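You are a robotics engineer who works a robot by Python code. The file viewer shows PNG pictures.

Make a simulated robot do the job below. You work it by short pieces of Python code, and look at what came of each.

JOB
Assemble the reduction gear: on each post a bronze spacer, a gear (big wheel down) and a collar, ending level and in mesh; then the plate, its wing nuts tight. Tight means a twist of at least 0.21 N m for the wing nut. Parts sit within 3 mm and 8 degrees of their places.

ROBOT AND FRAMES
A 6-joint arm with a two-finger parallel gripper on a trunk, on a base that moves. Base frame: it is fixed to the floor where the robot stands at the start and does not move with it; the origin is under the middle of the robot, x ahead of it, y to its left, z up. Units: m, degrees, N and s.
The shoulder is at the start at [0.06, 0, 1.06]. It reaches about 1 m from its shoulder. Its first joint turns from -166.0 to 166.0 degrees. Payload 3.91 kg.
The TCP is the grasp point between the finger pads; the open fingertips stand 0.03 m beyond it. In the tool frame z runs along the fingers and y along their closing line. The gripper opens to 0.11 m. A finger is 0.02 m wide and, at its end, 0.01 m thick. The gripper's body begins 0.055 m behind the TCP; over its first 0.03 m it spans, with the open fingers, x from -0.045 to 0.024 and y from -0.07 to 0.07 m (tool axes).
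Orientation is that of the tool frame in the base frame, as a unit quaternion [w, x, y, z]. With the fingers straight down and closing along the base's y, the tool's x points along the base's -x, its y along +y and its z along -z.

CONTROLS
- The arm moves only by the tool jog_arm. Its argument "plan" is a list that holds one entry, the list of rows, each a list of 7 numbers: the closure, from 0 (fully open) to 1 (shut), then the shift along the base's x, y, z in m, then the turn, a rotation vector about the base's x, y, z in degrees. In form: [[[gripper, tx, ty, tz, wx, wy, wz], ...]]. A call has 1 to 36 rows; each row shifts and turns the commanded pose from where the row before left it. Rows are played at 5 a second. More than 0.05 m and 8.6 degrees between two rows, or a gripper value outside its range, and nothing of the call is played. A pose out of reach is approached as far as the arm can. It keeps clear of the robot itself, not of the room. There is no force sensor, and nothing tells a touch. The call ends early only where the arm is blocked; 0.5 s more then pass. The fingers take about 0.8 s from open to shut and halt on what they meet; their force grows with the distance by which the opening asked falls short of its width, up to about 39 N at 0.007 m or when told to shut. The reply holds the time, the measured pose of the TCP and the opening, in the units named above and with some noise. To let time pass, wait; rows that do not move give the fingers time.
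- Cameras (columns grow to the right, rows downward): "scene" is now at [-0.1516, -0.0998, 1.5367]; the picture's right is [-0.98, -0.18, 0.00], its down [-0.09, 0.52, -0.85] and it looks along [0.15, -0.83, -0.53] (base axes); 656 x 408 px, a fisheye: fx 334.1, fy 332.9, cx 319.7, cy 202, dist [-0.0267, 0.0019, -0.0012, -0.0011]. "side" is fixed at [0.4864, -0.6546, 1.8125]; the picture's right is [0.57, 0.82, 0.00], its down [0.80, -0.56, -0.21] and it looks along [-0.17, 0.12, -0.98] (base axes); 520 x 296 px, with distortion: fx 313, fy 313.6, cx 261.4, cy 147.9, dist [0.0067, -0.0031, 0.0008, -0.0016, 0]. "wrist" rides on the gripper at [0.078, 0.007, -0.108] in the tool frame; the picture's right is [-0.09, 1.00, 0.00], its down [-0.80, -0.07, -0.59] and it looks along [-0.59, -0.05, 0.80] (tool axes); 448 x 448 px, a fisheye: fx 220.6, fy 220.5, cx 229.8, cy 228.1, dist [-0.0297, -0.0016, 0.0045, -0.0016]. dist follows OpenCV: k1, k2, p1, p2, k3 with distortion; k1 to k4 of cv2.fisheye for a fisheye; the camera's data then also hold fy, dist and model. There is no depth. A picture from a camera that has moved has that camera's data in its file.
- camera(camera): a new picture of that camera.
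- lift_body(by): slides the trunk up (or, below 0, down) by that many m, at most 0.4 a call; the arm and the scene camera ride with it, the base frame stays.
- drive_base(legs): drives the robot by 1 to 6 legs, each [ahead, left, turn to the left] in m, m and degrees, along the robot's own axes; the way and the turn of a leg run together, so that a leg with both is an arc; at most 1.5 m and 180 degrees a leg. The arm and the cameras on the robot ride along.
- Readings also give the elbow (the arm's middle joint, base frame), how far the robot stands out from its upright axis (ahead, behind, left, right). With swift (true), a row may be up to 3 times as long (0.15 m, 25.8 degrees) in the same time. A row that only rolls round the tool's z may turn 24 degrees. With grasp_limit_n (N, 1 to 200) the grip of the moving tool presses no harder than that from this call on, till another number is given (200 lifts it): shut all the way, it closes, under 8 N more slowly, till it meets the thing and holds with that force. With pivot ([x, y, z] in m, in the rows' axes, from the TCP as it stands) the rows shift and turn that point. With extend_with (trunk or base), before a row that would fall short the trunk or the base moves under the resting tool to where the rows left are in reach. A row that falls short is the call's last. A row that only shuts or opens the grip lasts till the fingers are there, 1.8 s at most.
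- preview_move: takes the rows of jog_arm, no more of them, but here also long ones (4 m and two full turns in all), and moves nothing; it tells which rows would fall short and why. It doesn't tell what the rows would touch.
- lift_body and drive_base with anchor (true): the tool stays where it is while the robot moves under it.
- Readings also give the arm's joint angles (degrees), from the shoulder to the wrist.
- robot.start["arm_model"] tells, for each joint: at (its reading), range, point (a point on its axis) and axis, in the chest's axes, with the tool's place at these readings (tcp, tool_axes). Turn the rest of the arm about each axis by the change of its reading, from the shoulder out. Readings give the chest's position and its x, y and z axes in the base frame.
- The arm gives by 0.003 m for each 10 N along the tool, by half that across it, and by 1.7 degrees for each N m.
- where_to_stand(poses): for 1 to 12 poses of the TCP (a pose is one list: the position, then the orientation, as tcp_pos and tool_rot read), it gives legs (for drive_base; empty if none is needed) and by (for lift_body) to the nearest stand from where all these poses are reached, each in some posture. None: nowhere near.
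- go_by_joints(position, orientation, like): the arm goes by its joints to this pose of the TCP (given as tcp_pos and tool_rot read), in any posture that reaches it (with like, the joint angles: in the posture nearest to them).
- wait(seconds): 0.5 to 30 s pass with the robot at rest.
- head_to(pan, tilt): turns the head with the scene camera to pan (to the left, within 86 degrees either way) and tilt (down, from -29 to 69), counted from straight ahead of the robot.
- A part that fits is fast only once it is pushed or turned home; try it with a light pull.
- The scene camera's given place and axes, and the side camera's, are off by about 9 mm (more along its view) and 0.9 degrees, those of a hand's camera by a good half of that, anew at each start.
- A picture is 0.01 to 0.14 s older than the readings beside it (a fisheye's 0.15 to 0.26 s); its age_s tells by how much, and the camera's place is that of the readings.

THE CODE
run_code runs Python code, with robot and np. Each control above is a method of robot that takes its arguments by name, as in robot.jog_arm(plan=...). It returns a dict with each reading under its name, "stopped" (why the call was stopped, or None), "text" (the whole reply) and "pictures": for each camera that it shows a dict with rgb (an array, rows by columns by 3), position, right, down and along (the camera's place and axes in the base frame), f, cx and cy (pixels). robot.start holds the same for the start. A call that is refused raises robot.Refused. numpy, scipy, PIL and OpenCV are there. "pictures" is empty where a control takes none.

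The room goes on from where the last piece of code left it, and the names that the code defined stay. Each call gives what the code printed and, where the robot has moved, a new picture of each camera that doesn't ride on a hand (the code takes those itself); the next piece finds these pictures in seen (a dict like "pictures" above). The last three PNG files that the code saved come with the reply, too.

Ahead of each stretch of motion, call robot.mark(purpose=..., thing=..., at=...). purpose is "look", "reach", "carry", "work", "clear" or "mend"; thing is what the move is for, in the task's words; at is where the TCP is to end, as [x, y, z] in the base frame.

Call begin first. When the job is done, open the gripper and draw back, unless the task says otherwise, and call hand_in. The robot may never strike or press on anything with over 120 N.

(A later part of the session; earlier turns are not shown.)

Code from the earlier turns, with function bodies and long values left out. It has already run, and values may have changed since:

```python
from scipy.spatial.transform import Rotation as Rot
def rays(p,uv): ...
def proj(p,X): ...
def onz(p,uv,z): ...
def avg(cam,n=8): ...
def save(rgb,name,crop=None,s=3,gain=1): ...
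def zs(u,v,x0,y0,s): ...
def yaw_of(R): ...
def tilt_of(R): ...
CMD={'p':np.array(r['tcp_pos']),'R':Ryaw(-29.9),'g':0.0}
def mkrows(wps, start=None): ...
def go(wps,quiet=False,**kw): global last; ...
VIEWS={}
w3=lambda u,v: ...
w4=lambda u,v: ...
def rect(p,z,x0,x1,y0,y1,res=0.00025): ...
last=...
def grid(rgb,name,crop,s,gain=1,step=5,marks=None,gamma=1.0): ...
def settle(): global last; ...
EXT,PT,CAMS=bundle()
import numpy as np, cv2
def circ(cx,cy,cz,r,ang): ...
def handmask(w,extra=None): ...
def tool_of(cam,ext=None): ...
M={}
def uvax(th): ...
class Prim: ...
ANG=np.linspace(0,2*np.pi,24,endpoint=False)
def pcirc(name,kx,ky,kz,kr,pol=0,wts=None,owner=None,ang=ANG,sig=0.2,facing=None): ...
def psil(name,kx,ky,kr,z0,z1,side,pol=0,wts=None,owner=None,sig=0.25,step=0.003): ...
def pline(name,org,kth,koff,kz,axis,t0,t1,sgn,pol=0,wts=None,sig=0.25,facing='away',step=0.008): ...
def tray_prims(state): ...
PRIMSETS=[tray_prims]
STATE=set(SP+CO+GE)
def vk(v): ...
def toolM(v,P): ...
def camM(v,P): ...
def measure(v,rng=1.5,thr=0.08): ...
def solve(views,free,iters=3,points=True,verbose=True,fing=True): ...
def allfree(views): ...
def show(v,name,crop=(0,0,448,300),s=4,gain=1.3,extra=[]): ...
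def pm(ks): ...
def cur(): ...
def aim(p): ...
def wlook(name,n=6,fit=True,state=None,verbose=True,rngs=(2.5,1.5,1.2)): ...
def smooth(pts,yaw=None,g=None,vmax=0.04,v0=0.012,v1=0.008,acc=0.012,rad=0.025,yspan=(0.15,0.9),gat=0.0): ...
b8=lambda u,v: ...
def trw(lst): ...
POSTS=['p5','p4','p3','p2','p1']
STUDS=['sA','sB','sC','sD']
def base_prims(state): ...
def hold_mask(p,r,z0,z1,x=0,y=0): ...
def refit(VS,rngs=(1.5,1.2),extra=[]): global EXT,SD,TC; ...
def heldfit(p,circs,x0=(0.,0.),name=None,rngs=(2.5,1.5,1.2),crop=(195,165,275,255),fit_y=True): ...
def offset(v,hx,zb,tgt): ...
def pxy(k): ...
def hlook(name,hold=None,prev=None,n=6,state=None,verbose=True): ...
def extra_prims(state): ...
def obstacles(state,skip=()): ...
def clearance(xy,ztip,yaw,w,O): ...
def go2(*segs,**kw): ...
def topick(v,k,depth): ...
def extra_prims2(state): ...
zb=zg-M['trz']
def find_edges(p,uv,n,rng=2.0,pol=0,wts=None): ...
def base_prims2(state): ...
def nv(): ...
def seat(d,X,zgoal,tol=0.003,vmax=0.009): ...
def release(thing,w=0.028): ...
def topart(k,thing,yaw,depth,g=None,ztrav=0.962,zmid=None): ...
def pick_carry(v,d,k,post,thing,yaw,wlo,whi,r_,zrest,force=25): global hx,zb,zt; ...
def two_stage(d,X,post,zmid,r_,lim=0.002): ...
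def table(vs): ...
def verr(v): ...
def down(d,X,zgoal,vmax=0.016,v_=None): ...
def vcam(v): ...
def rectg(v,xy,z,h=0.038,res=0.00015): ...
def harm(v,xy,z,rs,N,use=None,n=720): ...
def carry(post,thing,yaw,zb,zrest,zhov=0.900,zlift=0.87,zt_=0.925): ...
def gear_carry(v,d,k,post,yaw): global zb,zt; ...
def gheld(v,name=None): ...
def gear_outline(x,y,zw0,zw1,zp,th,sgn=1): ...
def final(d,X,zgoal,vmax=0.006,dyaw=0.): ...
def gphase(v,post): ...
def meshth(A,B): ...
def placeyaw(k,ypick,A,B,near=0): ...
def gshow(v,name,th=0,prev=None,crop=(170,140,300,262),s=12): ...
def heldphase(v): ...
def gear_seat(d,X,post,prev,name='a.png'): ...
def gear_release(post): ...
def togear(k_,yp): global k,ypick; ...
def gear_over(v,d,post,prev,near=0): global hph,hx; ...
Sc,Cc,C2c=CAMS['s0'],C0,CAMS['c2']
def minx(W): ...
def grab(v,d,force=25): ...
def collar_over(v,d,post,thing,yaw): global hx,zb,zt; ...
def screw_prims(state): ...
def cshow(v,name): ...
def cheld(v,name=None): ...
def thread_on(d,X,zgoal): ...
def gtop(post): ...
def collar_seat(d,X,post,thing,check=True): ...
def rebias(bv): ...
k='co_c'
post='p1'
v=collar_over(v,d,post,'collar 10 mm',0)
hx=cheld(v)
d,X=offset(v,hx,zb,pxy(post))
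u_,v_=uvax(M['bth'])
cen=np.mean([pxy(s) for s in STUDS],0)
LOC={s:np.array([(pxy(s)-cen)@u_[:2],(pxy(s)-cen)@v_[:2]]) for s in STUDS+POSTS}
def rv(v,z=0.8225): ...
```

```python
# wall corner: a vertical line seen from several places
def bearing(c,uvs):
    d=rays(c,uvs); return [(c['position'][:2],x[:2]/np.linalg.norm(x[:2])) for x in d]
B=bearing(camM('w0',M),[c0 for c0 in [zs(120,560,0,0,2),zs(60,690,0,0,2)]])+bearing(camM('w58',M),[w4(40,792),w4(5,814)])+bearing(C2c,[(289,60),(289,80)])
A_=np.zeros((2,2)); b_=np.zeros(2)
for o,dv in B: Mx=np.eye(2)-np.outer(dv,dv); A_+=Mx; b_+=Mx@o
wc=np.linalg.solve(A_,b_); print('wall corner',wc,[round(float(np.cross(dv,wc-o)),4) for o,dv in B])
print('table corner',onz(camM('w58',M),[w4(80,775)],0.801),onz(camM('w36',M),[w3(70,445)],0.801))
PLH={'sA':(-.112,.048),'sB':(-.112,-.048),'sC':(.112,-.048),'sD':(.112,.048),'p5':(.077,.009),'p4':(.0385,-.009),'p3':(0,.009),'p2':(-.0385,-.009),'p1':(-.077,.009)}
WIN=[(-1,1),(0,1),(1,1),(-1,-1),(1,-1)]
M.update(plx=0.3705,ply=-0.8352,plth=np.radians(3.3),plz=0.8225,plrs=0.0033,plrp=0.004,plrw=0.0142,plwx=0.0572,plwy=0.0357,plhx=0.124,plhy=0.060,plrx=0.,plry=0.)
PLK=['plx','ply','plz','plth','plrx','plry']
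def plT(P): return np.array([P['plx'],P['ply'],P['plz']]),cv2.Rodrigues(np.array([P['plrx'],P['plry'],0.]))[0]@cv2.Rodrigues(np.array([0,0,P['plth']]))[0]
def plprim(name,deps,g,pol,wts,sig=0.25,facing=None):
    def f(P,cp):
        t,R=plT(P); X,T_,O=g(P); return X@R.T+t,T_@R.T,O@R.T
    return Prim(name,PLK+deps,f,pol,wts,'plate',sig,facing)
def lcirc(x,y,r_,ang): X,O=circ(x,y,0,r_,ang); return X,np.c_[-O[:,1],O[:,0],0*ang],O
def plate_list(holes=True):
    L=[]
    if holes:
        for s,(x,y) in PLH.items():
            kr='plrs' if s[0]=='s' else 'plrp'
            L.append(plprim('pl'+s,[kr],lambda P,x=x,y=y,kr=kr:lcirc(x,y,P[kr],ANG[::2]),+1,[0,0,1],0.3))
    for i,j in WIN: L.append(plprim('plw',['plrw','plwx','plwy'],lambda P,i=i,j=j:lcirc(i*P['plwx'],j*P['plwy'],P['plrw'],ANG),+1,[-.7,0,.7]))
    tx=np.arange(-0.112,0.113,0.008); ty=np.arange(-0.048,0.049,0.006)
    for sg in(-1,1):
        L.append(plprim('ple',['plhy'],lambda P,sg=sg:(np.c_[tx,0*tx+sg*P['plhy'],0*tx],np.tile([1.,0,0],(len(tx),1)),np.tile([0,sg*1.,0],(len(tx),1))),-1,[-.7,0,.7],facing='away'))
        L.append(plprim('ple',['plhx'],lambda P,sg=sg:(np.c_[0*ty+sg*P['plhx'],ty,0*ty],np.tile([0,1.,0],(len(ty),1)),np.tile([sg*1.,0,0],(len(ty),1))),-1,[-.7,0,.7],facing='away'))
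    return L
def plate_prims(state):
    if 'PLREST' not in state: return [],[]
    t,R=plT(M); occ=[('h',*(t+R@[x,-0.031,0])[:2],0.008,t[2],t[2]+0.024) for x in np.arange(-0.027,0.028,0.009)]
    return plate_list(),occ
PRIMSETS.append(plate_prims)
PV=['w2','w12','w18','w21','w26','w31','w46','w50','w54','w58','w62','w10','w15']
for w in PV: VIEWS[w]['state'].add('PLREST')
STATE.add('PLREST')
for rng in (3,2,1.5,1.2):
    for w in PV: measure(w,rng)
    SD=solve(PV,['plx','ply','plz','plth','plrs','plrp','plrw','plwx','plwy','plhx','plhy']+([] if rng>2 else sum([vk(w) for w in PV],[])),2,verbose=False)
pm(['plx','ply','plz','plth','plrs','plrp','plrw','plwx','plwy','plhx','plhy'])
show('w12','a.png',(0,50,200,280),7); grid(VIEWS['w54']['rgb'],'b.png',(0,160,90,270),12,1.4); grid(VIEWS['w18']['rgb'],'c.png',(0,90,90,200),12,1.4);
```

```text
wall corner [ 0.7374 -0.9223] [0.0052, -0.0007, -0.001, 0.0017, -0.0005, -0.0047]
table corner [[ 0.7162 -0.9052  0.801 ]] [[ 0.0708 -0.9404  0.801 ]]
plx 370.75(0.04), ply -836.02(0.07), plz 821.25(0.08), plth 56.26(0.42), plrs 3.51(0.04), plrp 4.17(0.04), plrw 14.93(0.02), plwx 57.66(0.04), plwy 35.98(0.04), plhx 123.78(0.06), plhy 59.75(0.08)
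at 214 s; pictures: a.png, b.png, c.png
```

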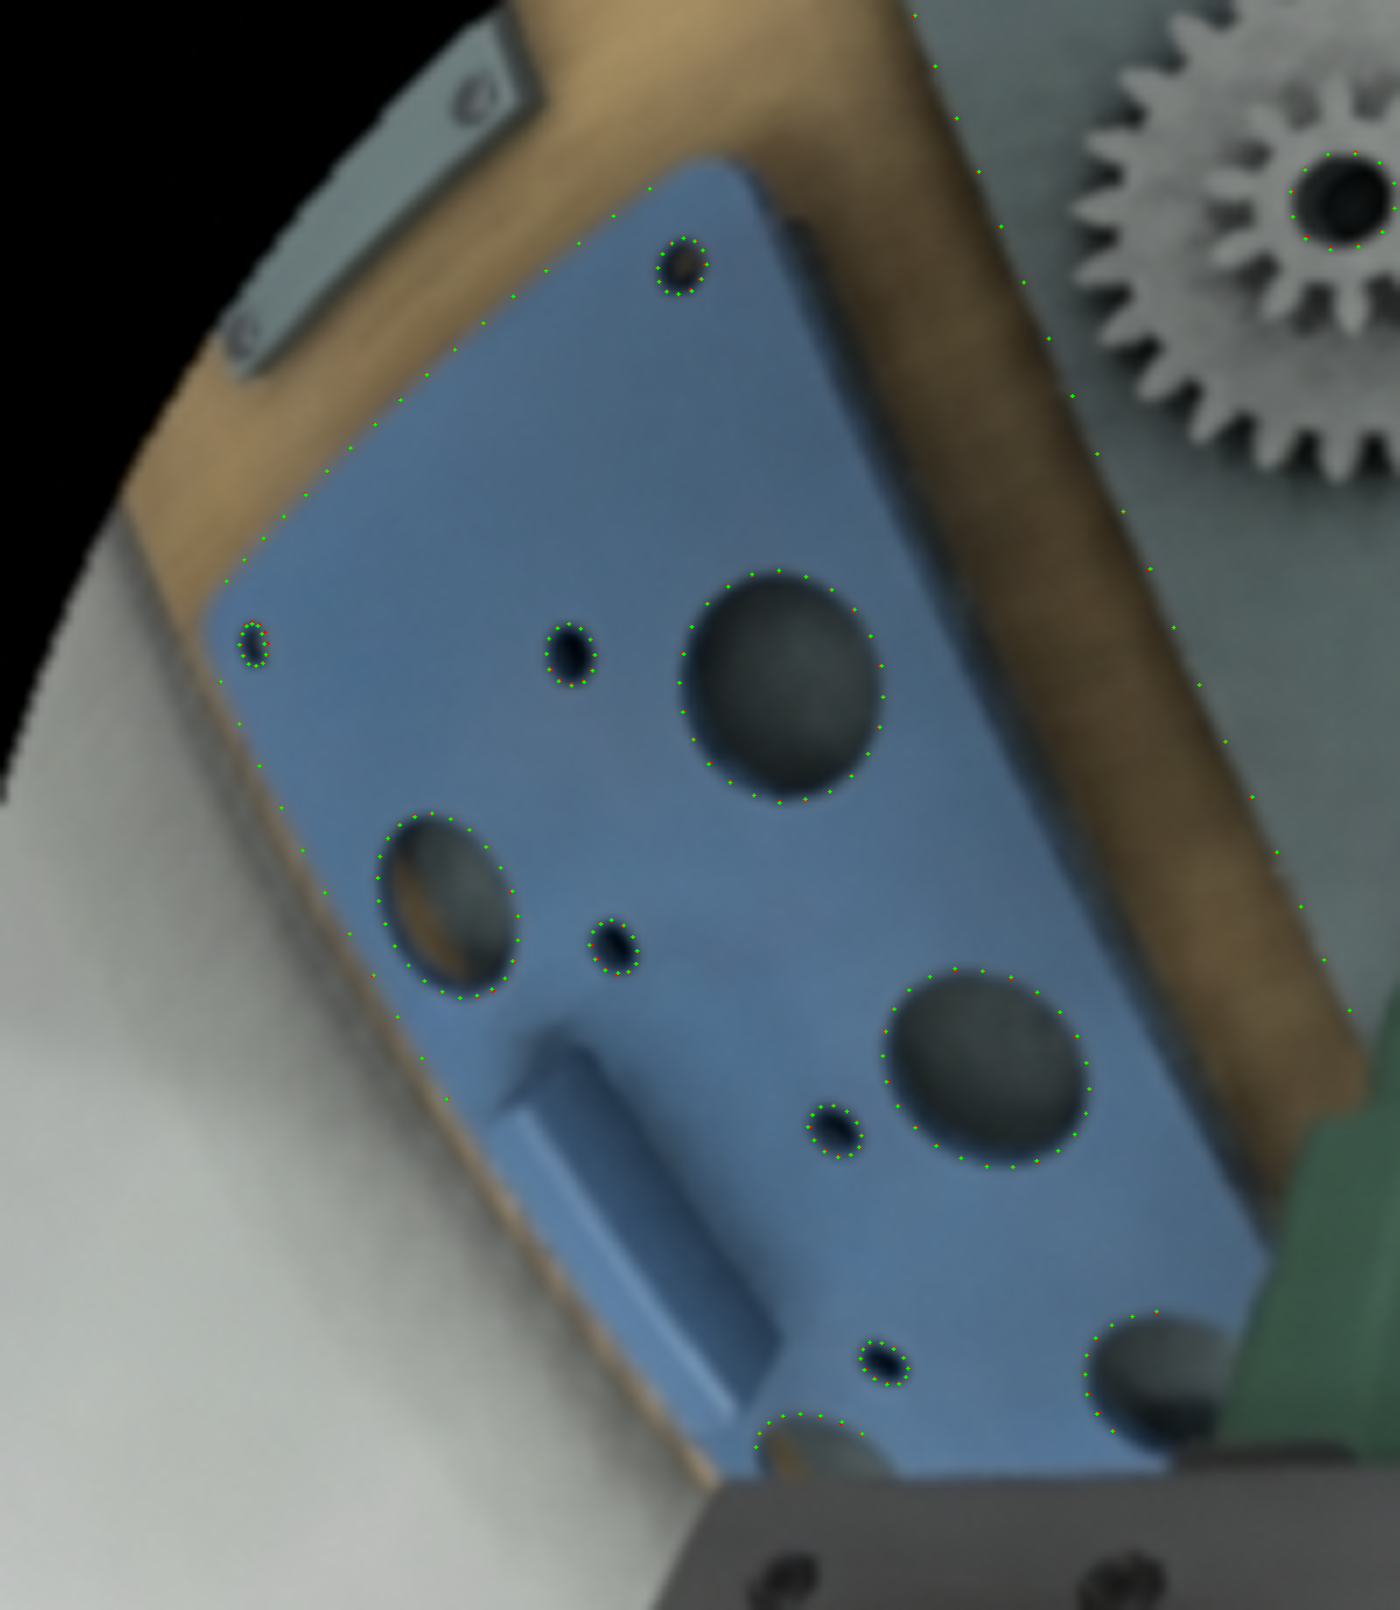

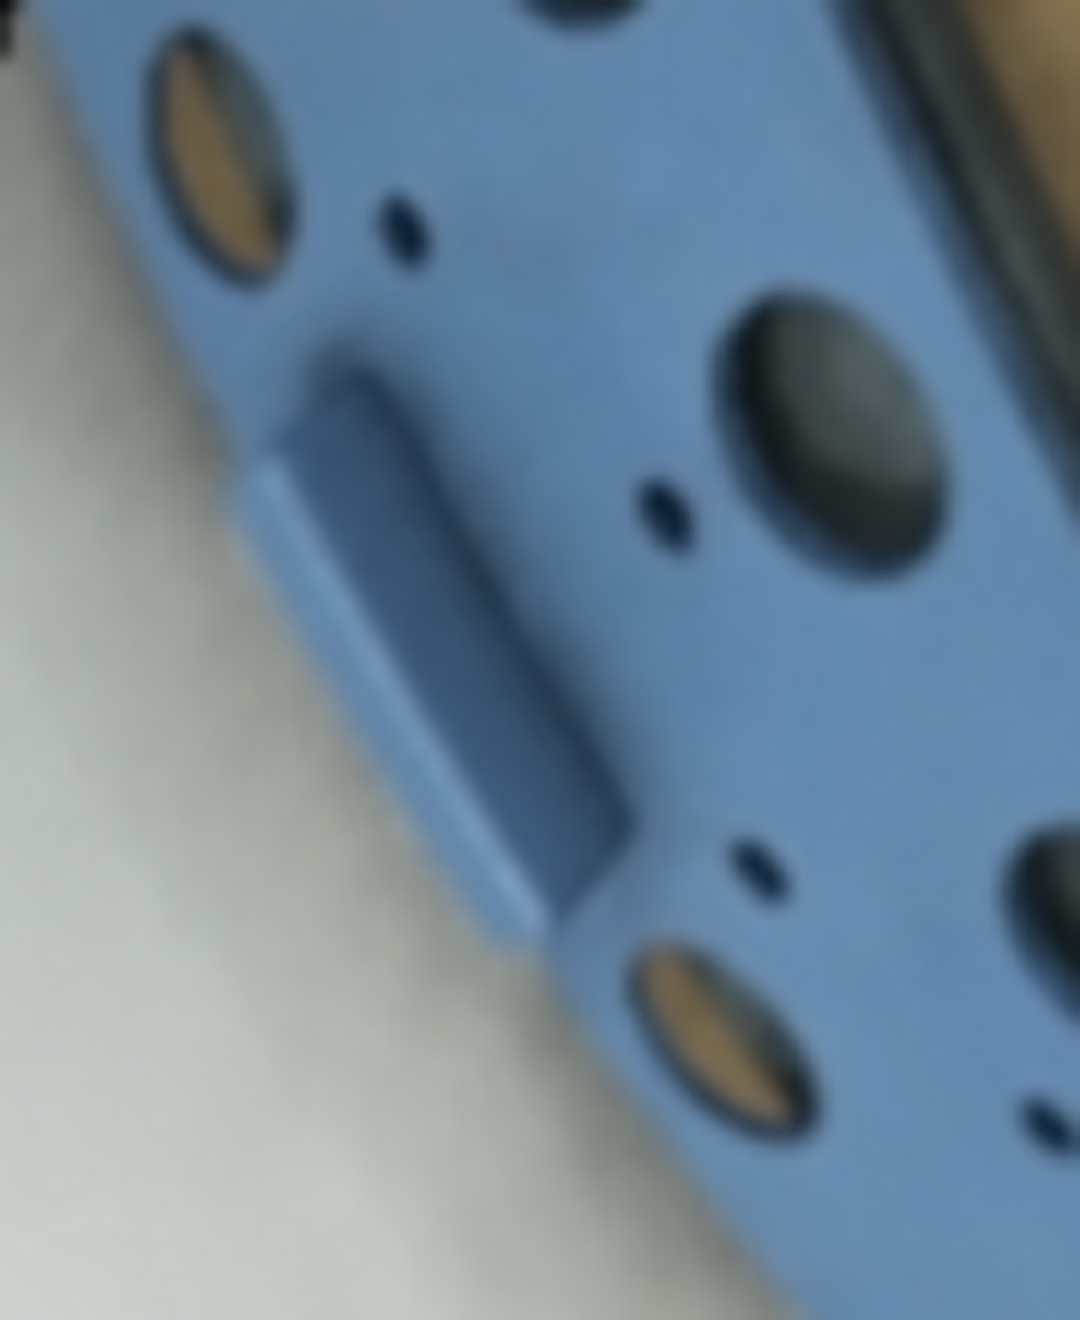

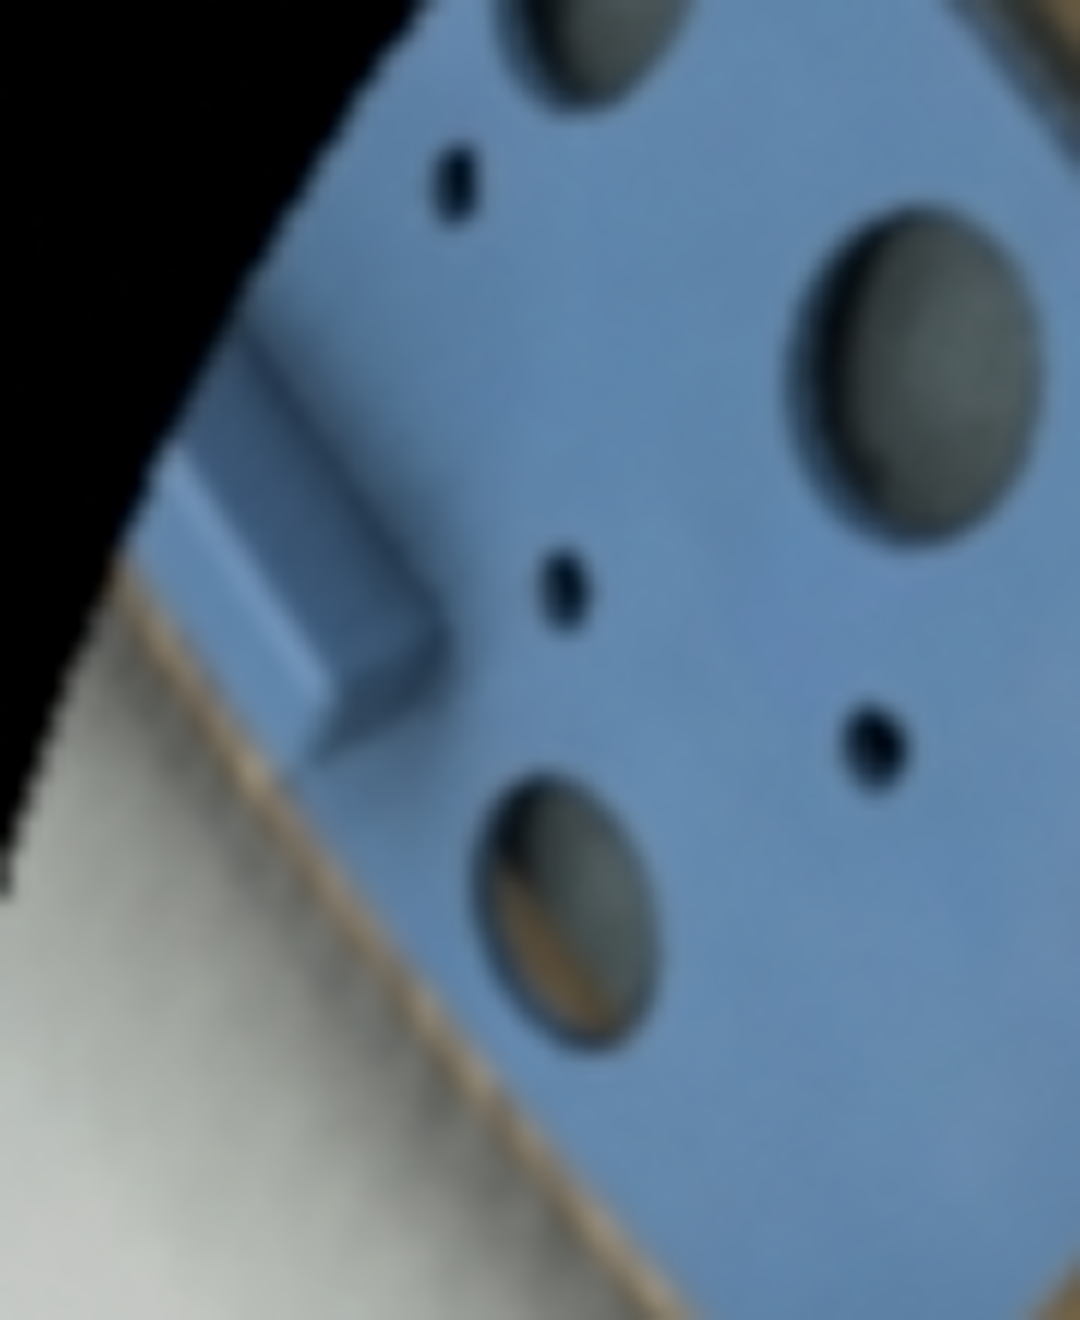

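```python
import inspect
A=[('w12',zs(575,1045,0,50,7)),('w54',zs(368,372,0,160,12))]
B=[('w12',zs(782,1338,0,50,7)),('w54',zs(633,822,0,160,12)),('w18',zs(445,632,0,90,12))]
C=[('w12',zs(520,1103,0,50,7)),('w54',zs(278,457,0,160,12))]
D=[('w12',zs(738,1415,0,50,7)),('w54',zs(548,928,0,160,12)),('w18',zs(335,690,0,90,12))]
E=[('w54',zs(497,948,0,160,12)),('w18',zs(312,762,0,90,12))]
th=M['plth']; 
def loc(X): 
    d=X[:2]-[M['plx'],M['ply']]; return np.r_[d@[np.cos(th),np.sin(th)],d@[-np.sin(th),np.cos(th)],X[2]-M['plz']]*1e3
print({k:M[k] for k in PLK})
for n,L in zip('ABCDE',[A,B,C,D,E]):
    X,e=trw(L); print(n,X,np.round(loc(X),1),e)
for v in ['w12','w18','w54']: print(v,camM(v,M)['position'])
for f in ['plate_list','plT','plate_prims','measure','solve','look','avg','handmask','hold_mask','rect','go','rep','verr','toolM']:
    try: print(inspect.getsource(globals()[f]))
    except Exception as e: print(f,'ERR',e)
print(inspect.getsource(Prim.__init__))
c=avg('scene',4); save(c['rgb'],'scene.png',s=2)
c=avg('side',4); save(c['rgb'],'side.png',s=3)
```

```text
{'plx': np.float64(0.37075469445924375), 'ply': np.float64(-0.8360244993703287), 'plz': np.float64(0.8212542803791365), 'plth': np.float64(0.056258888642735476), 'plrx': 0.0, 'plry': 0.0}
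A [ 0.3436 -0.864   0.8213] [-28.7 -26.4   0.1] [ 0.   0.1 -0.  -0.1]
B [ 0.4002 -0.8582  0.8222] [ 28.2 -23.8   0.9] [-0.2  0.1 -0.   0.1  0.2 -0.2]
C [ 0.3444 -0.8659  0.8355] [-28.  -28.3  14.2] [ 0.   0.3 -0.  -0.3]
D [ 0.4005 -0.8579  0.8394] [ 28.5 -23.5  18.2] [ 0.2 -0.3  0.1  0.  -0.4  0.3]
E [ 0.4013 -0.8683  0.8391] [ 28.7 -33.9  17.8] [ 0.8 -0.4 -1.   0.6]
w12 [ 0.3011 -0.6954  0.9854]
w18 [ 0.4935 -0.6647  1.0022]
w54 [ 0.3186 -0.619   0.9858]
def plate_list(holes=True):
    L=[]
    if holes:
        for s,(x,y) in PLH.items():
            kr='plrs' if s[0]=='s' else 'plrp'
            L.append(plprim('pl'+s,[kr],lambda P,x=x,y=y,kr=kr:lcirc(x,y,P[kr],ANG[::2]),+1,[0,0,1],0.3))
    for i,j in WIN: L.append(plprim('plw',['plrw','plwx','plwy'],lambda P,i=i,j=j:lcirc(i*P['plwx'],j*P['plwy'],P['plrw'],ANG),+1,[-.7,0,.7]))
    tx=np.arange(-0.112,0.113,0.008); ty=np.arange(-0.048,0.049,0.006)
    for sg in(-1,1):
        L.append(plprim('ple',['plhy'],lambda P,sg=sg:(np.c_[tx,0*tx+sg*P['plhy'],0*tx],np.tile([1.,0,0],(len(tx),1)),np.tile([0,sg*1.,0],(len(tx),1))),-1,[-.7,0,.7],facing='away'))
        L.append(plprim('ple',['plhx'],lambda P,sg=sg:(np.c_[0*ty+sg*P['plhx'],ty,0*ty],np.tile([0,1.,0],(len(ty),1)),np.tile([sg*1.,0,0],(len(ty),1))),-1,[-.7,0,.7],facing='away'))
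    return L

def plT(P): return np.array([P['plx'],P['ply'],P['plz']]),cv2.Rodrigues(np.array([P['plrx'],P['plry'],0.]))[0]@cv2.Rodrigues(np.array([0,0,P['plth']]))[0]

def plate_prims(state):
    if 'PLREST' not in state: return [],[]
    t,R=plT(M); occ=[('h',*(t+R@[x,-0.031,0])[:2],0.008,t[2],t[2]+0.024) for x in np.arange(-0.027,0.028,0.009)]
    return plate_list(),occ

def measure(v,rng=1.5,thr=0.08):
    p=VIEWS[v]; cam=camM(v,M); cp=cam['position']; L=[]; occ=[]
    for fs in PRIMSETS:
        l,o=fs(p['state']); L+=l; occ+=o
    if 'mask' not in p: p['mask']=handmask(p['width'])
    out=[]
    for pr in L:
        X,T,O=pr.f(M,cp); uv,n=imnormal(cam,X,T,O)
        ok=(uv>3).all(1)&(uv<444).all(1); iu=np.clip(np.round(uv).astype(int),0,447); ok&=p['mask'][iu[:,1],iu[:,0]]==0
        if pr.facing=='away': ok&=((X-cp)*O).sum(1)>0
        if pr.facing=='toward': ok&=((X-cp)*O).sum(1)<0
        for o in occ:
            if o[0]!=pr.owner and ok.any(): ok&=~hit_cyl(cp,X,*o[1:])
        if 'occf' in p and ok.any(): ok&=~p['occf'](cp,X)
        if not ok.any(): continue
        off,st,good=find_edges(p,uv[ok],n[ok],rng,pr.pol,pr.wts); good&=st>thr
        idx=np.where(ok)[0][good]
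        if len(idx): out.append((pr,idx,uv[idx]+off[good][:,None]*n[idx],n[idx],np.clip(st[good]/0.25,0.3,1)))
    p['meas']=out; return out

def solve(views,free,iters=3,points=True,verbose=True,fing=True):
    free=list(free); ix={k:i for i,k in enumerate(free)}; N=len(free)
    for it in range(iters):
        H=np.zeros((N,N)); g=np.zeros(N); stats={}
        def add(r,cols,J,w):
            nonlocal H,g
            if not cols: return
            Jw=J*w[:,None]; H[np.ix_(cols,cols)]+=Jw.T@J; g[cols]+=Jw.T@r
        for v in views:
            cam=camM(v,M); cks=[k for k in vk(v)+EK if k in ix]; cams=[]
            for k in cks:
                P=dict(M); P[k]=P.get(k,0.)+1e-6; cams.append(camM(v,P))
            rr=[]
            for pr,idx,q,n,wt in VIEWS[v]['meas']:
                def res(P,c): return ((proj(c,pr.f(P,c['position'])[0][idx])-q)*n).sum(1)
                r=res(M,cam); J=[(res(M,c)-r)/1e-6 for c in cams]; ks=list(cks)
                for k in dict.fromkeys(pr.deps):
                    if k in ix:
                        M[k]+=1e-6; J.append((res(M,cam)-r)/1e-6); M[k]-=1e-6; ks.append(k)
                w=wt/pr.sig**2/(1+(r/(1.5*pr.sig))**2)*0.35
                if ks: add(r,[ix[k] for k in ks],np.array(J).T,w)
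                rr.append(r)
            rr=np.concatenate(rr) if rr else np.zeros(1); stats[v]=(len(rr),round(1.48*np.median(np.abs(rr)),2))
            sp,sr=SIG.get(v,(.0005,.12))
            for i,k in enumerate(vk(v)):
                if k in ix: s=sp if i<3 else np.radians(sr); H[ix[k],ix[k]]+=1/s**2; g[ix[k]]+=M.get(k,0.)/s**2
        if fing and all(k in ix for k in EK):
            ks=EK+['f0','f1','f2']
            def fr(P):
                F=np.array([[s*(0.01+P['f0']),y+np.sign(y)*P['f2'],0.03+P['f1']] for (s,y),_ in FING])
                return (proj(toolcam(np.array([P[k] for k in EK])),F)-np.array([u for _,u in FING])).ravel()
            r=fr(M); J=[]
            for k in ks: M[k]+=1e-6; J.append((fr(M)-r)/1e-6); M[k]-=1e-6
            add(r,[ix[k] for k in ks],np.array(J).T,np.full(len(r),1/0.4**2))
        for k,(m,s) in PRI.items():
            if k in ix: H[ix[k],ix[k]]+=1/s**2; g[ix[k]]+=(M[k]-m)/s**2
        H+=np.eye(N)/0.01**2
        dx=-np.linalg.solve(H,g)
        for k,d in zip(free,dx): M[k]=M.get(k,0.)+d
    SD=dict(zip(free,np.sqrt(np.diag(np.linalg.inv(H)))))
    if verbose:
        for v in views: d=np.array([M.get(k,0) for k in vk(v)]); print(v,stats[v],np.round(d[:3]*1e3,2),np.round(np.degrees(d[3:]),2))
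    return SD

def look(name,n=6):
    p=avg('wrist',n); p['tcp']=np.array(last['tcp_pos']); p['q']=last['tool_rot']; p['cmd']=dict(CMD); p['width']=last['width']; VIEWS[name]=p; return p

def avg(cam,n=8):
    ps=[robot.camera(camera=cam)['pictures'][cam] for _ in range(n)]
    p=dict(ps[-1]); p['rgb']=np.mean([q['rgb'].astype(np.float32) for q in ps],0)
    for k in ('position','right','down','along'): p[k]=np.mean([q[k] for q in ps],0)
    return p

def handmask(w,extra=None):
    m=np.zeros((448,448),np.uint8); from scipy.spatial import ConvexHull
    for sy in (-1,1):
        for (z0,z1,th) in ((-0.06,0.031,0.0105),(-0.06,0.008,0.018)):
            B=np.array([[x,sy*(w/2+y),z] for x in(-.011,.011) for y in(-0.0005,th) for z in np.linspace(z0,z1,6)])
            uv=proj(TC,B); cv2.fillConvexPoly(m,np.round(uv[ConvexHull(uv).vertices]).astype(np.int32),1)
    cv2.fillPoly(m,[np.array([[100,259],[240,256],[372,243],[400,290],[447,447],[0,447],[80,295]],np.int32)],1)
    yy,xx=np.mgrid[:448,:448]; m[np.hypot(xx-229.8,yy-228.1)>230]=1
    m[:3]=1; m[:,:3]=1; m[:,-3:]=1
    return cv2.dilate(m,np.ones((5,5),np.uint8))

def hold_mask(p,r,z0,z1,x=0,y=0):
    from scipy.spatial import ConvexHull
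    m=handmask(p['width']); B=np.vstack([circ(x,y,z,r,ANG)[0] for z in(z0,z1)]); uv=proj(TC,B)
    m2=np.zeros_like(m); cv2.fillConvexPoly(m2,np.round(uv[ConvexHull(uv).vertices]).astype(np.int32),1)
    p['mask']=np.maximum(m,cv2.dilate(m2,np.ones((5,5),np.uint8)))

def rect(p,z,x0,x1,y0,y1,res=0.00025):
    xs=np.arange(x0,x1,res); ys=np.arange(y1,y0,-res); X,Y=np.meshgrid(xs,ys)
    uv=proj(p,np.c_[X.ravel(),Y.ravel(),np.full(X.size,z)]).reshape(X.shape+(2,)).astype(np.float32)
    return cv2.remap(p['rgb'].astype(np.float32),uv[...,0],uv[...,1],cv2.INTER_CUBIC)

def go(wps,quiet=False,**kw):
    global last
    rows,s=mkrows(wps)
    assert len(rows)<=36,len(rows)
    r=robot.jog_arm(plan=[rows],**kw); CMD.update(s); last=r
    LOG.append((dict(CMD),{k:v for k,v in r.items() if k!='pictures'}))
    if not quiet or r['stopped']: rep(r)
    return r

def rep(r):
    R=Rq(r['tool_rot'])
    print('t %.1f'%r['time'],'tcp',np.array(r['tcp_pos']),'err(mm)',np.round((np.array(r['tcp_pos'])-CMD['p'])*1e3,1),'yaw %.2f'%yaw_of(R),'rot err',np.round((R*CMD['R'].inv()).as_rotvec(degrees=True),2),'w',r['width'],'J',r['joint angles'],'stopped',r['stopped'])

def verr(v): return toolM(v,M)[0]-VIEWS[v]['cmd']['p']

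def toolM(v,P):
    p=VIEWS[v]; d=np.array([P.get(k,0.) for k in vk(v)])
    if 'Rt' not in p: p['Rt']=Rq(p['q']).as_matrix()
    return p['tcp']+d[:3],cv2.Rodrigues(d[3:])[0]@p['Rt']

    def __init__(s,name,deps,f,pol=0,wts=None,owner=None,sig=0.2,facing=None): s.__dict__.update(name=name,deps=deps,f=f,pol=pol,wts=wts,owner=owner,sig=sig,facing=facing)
at 214 s; pictures: scene.png, side.png
```

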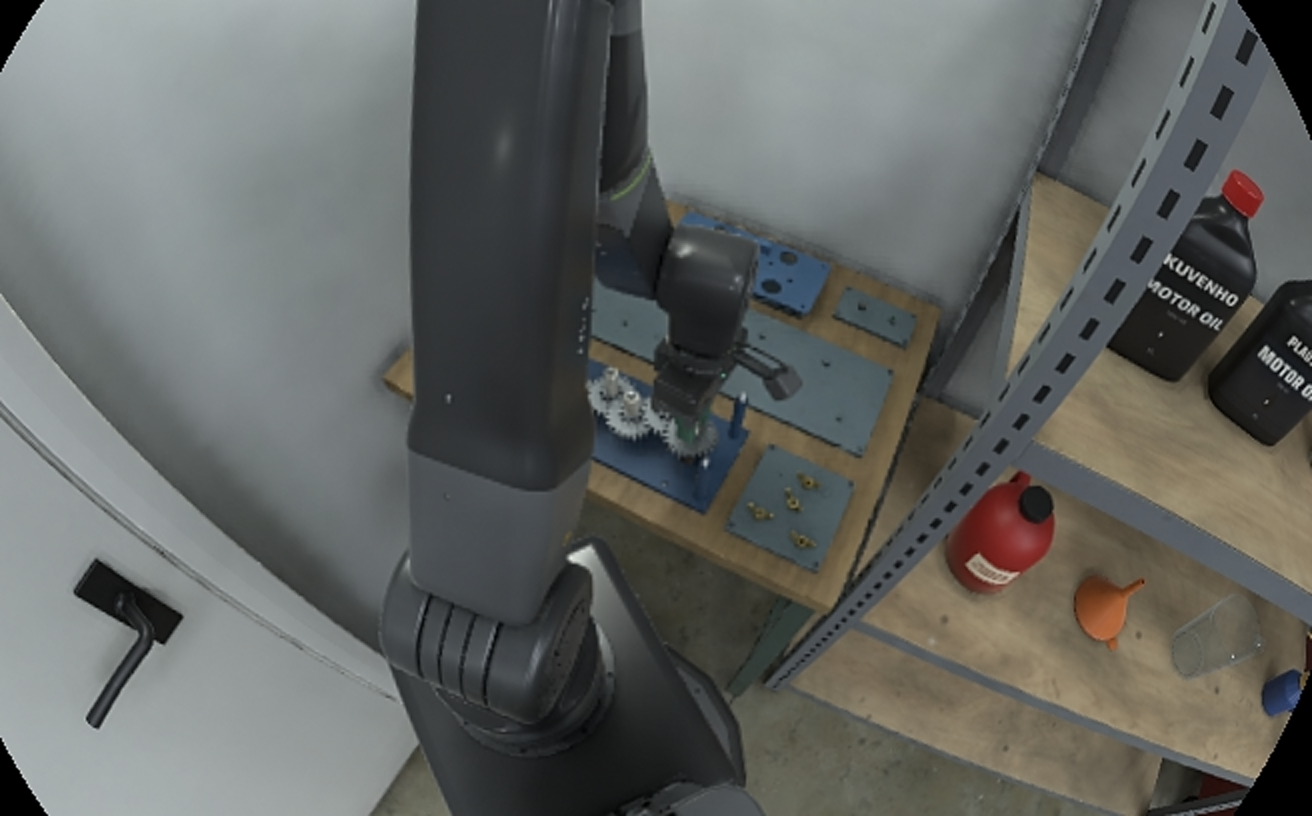

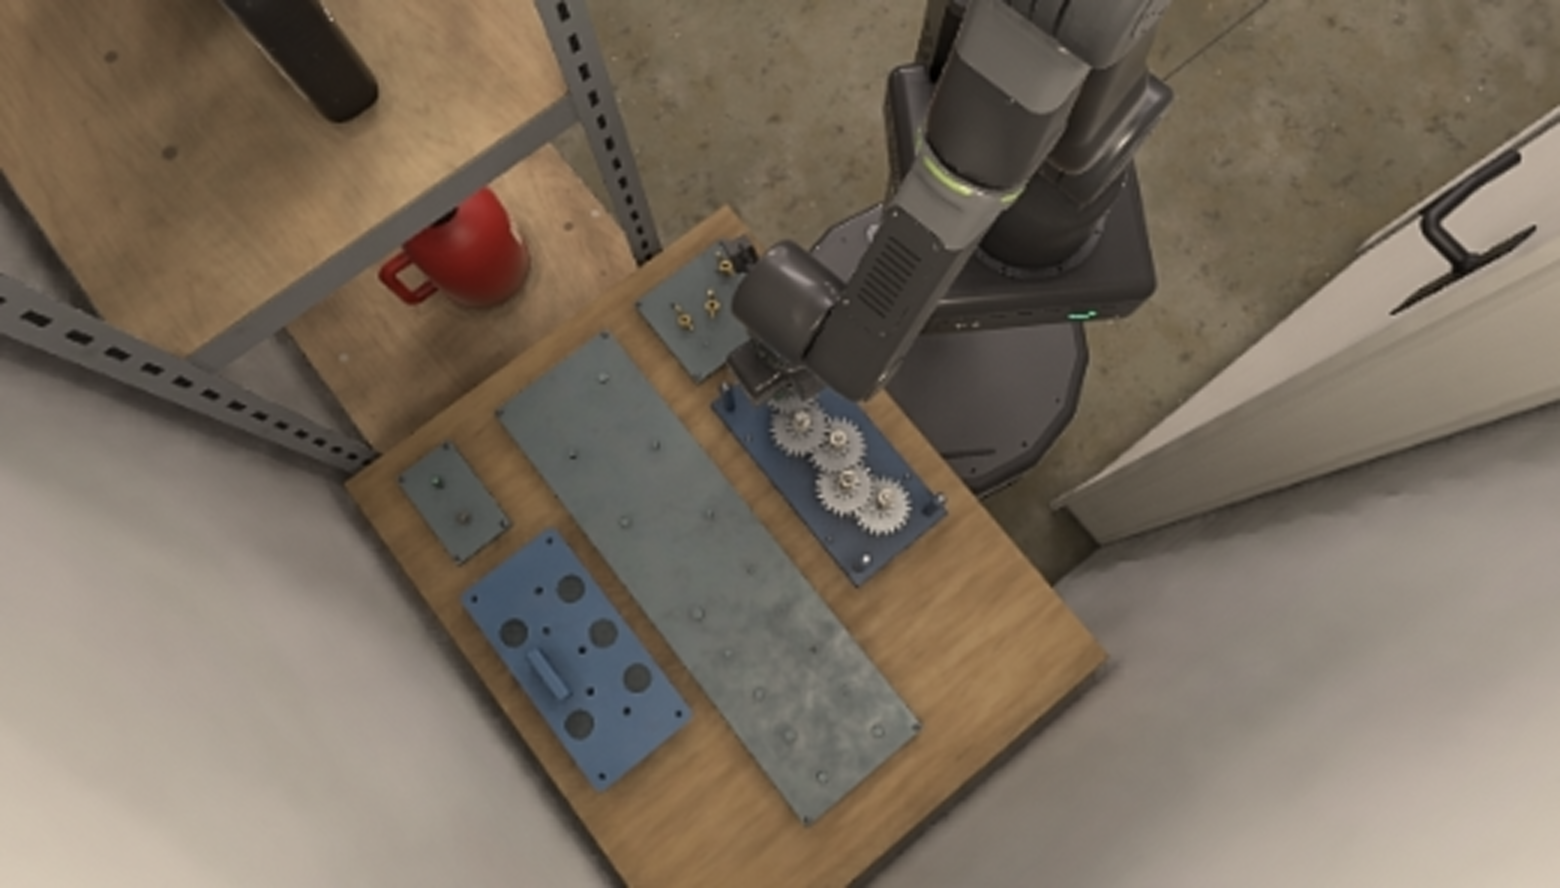

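```python
print({k:(v['position'] if isinstance(v,dict) else v) for k,v in CAMS.items()})
cs=avg('scene',8); cd=avg('side',8)
sc=dict(CAMS['c2']); sd=dict(CAMS['s0']); print(cs['position'],cd['position'])
pt,Rt=toolM('w64',M); pt=CMD['p']+[0,0.001,0]; Rt=CMD['R'].as_matrix()
def box(x0,x1,y0,y1,z):
    t=np.linspace(0,1,12)[:,None]; c=np.array([[x0,y0,z],[x1,y0,z],[x1,y1,z],[x0,y1,z],[x0,y0,z]])
    return np.vstack([c[i]*(1-t)+c[i+1]*t for i in range(4)])@Rt.T+pt
B1=box(-.045,.024,-.07,.07,-0.055); B2=box(-.045,.024,-.07,.07,-0.085)
a=grid(cs['rgb'],'a.png',(300,100,420,240),8,2.0,marks=[(proj(sc,B1),(255,0,0)),(proj(sc,B2),(0,255,0))])
b=grid(cd['rgb'],'b.png',(225,60,325,160),10,2.0,marks=[(proj(sd,B1),(255,0,0)),(proj(sd,B2),(0,255,0))])
```

```text
{'c2': array([ 0.1132, -0.126 ,  1.4991]), 's0': array([ 0.4854, -0.6478,  1.8087]), 'w0': array([ 0.2756, -0.2579,  1.2389]), 'w1': array([ 0.3196, -0.5046,  1.2385]), 'w2': array([ 0.3866, -0.5536,  1.1188]), 'w3': array([ 0.4992, -0.6041,  1.0167]), 'w4': array([ 0.4979, -0.6089,  0.9609])}
[ 0.1043 -0.1292  1.5   ] [ 0.4864 -0.6546  1.8125]
at 214 s; pictures: a.png, b.png
```

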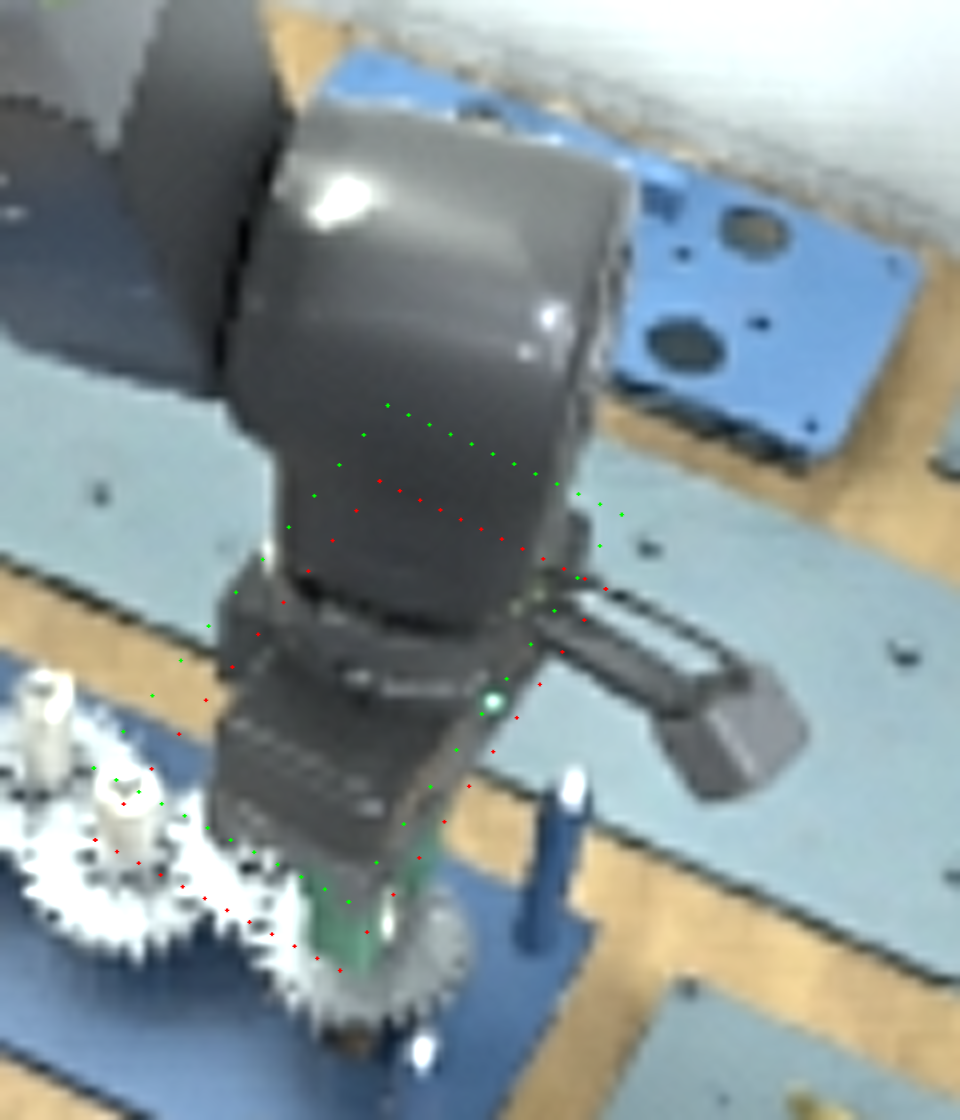

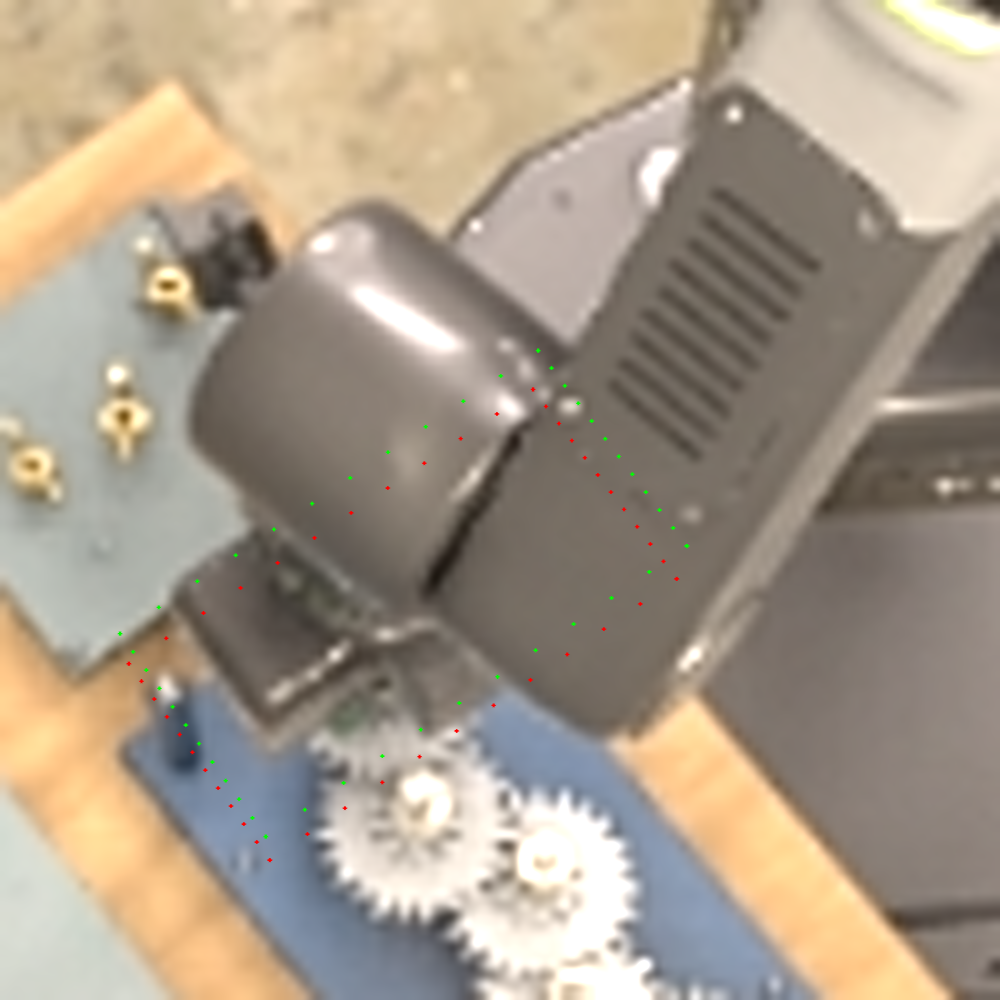

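```python
t,R=plT(M); HG=t+R@[0,-0.029,0]; print('handle',HG)
p=CMD['p']
W=smooth([[p[0],p[1],0.965],[0.33,-0.66,0.965],[HG[0],HG[1]+0.012,0.93],[HG[0],HG[1]+0.008,0.89]],yaw=3.2,v0=0.008,rad=0.04)
for w in W: print(np.round(w[0],3),round(yaw_of(w[1]),1))
rows,s=mkrows(W+[([HG[0],HG[1],0.853],None,None)])
r=robot.preview_move(plan=[rows]); print(r['text'])
print(robot.start['arm_model']); print(last['text'])
```

```text
handle [ 0.3724 -0.865   0.8213]
[ 0.274 -0.499  0.914] -0.0
[ 0.274 -0.499  0.933] -0.0
[ 0.277 -0.509  0.959] 0.2
[ 0.289 -0.543  0.965] 0.5
[ 0.302 -0.579  0.965] 0.8
[ 0.314 -0.615  0.965] 1.1
[ 0.326 -0.65   0.964] 1.4
[ 0.336 -0.686  0.96 ] 1.6
[ 0.344 -0.723  0.954] 1.9
[ 0.352 -0.759  0.947] 2.2
[ 0.36  -0.795  0.941] 2.5
[ 0.368 -0.831  0.933] 2.8
[ 0.372 -0.854  0.916] 3.1
[ 0.372 -0.856  0.897] 3.2
[ 0.372 -0.857  0.89 ] 3.2
every row is in reach
{'at': [32.23, 14.28, 0.0, 93.26, 0.0, 72.46, -32.23], 'range': [[-164.0, 164.0], [-84.0, 118.0], [0.0, 0.0], [2.0, 152.0], [-164.0, 164.0], [-115.0, 115.0], [-172.0, 172.0]], 'point': [[0.0597, 0.0006, -0.1799], [0.0597, 0.0007, 0.0001], [0.0866, -0.0162, 0.1252], [0.1083, -0.0298, 0.4292], [0.1885, -0.0804, 0.3469], [0.3512, -0.26, 0.2732], [0.3512, -0.26, 0.2032]], 'axis': [[0.0003, -0.0007, -1.0], [0.5334, 0.8459, -0.0004], [0.0, 0.0, 0.0], [0.5334, 0.8459, -0.0004], [0.8066, -0.5087, -0.3009], [0.5333, 0.8459, -0.0004], [0.0002, -0.0006, -1.0]], 'slides': [False, False, False, False, False, False, False], 'tcp': [0.3513, -0.2601, 0.0682], 'tool_axes': [[-1.0, 0.0001, -0.0002], [0.0001, 1.0, -0.0006], [0.0002, -0.0006, -1.0]]}
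time: 214.3
tcp_pos: [0.2738, -0.4978, 0.9074]
tool_rot: [0.0, 0.0, 1.0, 0.003]
width: 0.027
joint angles: [46.5, 32.0, 0.0, 119.1, 0.0, 29.2, -76.4]
elbow: [0.3071, -0.3543, 1.4493]
joints allow a turn about the tool's z of: [250.0, -90.0]
trunk travel left (down, up): [-0.475, 0.065]
robot x, y, heading: [0.2125, -0.1455, -29.8]
stands out: [0.337, 0.28, 0.28, 0.335]
chest position: [0.2087, -0.1461, 1.0597]
chest axes: [[0.8669, -0.4986, -0.0003], [0.4986, 0.8669, 0.001], [-0.0003, -0.001, 1.0]]
head pan, tilt: [-28.0, 55.0]
at 214 s; pictures: scene, side
```

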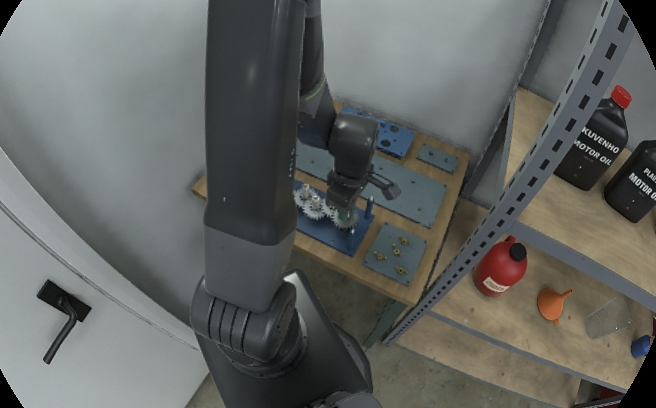

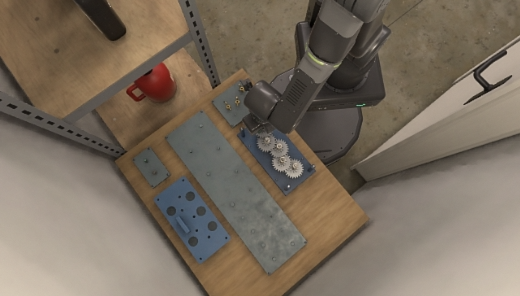

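```python
robot.mark(purpose='reach',thing='plate',at=[float(HG[0]),float(HG[1]),0.853])
W=smooth([[p[0],p[1],0.965],[0.33,-0.66,0.965],[HG[0],HG[1]+0.014,0.93],[HG[0],HG[1]+0.008,0.888]],yaw=3.2,v0=0.008,rad=0.04)
go(W); settle()
v=nv(); hlook(v); print(v,verr(v)*1e3, tilt_of(Rot.from_matrix(toolM(v,M)[1])))
show(v,'a.png',(0,0,448,320),3)
c=avg('side',4); save(c['rgb'],'b.png',(130,170,250,290),8,1.3)
c=avg('scene',4); save(c['rgb'],'c.png',(290,40,430,180),7,1.3)
```

```text
t 218.3 tcp [ 0.3705 -0.8574  0.8849] err(mm) [-1.9 -0.4 -3.1] yaw 3.09 rot err [ 0.11  0.12 -0.11] w 0.027 J [45.6, 66.4, 0.0, 46.5, -0.1, 67.1, -78.4] stopped None
w65 (290, np.float64(0.13)) [-0.59 -0.58  0.23] [-0.05 -0.02 -0.1 ]
w65 [-2.3756 -0.9002 -2.7737] [ 0.0637  0.0991 -0.0001]
at 219 s; pictures: scene, side, a.png, b.png, c.png
```

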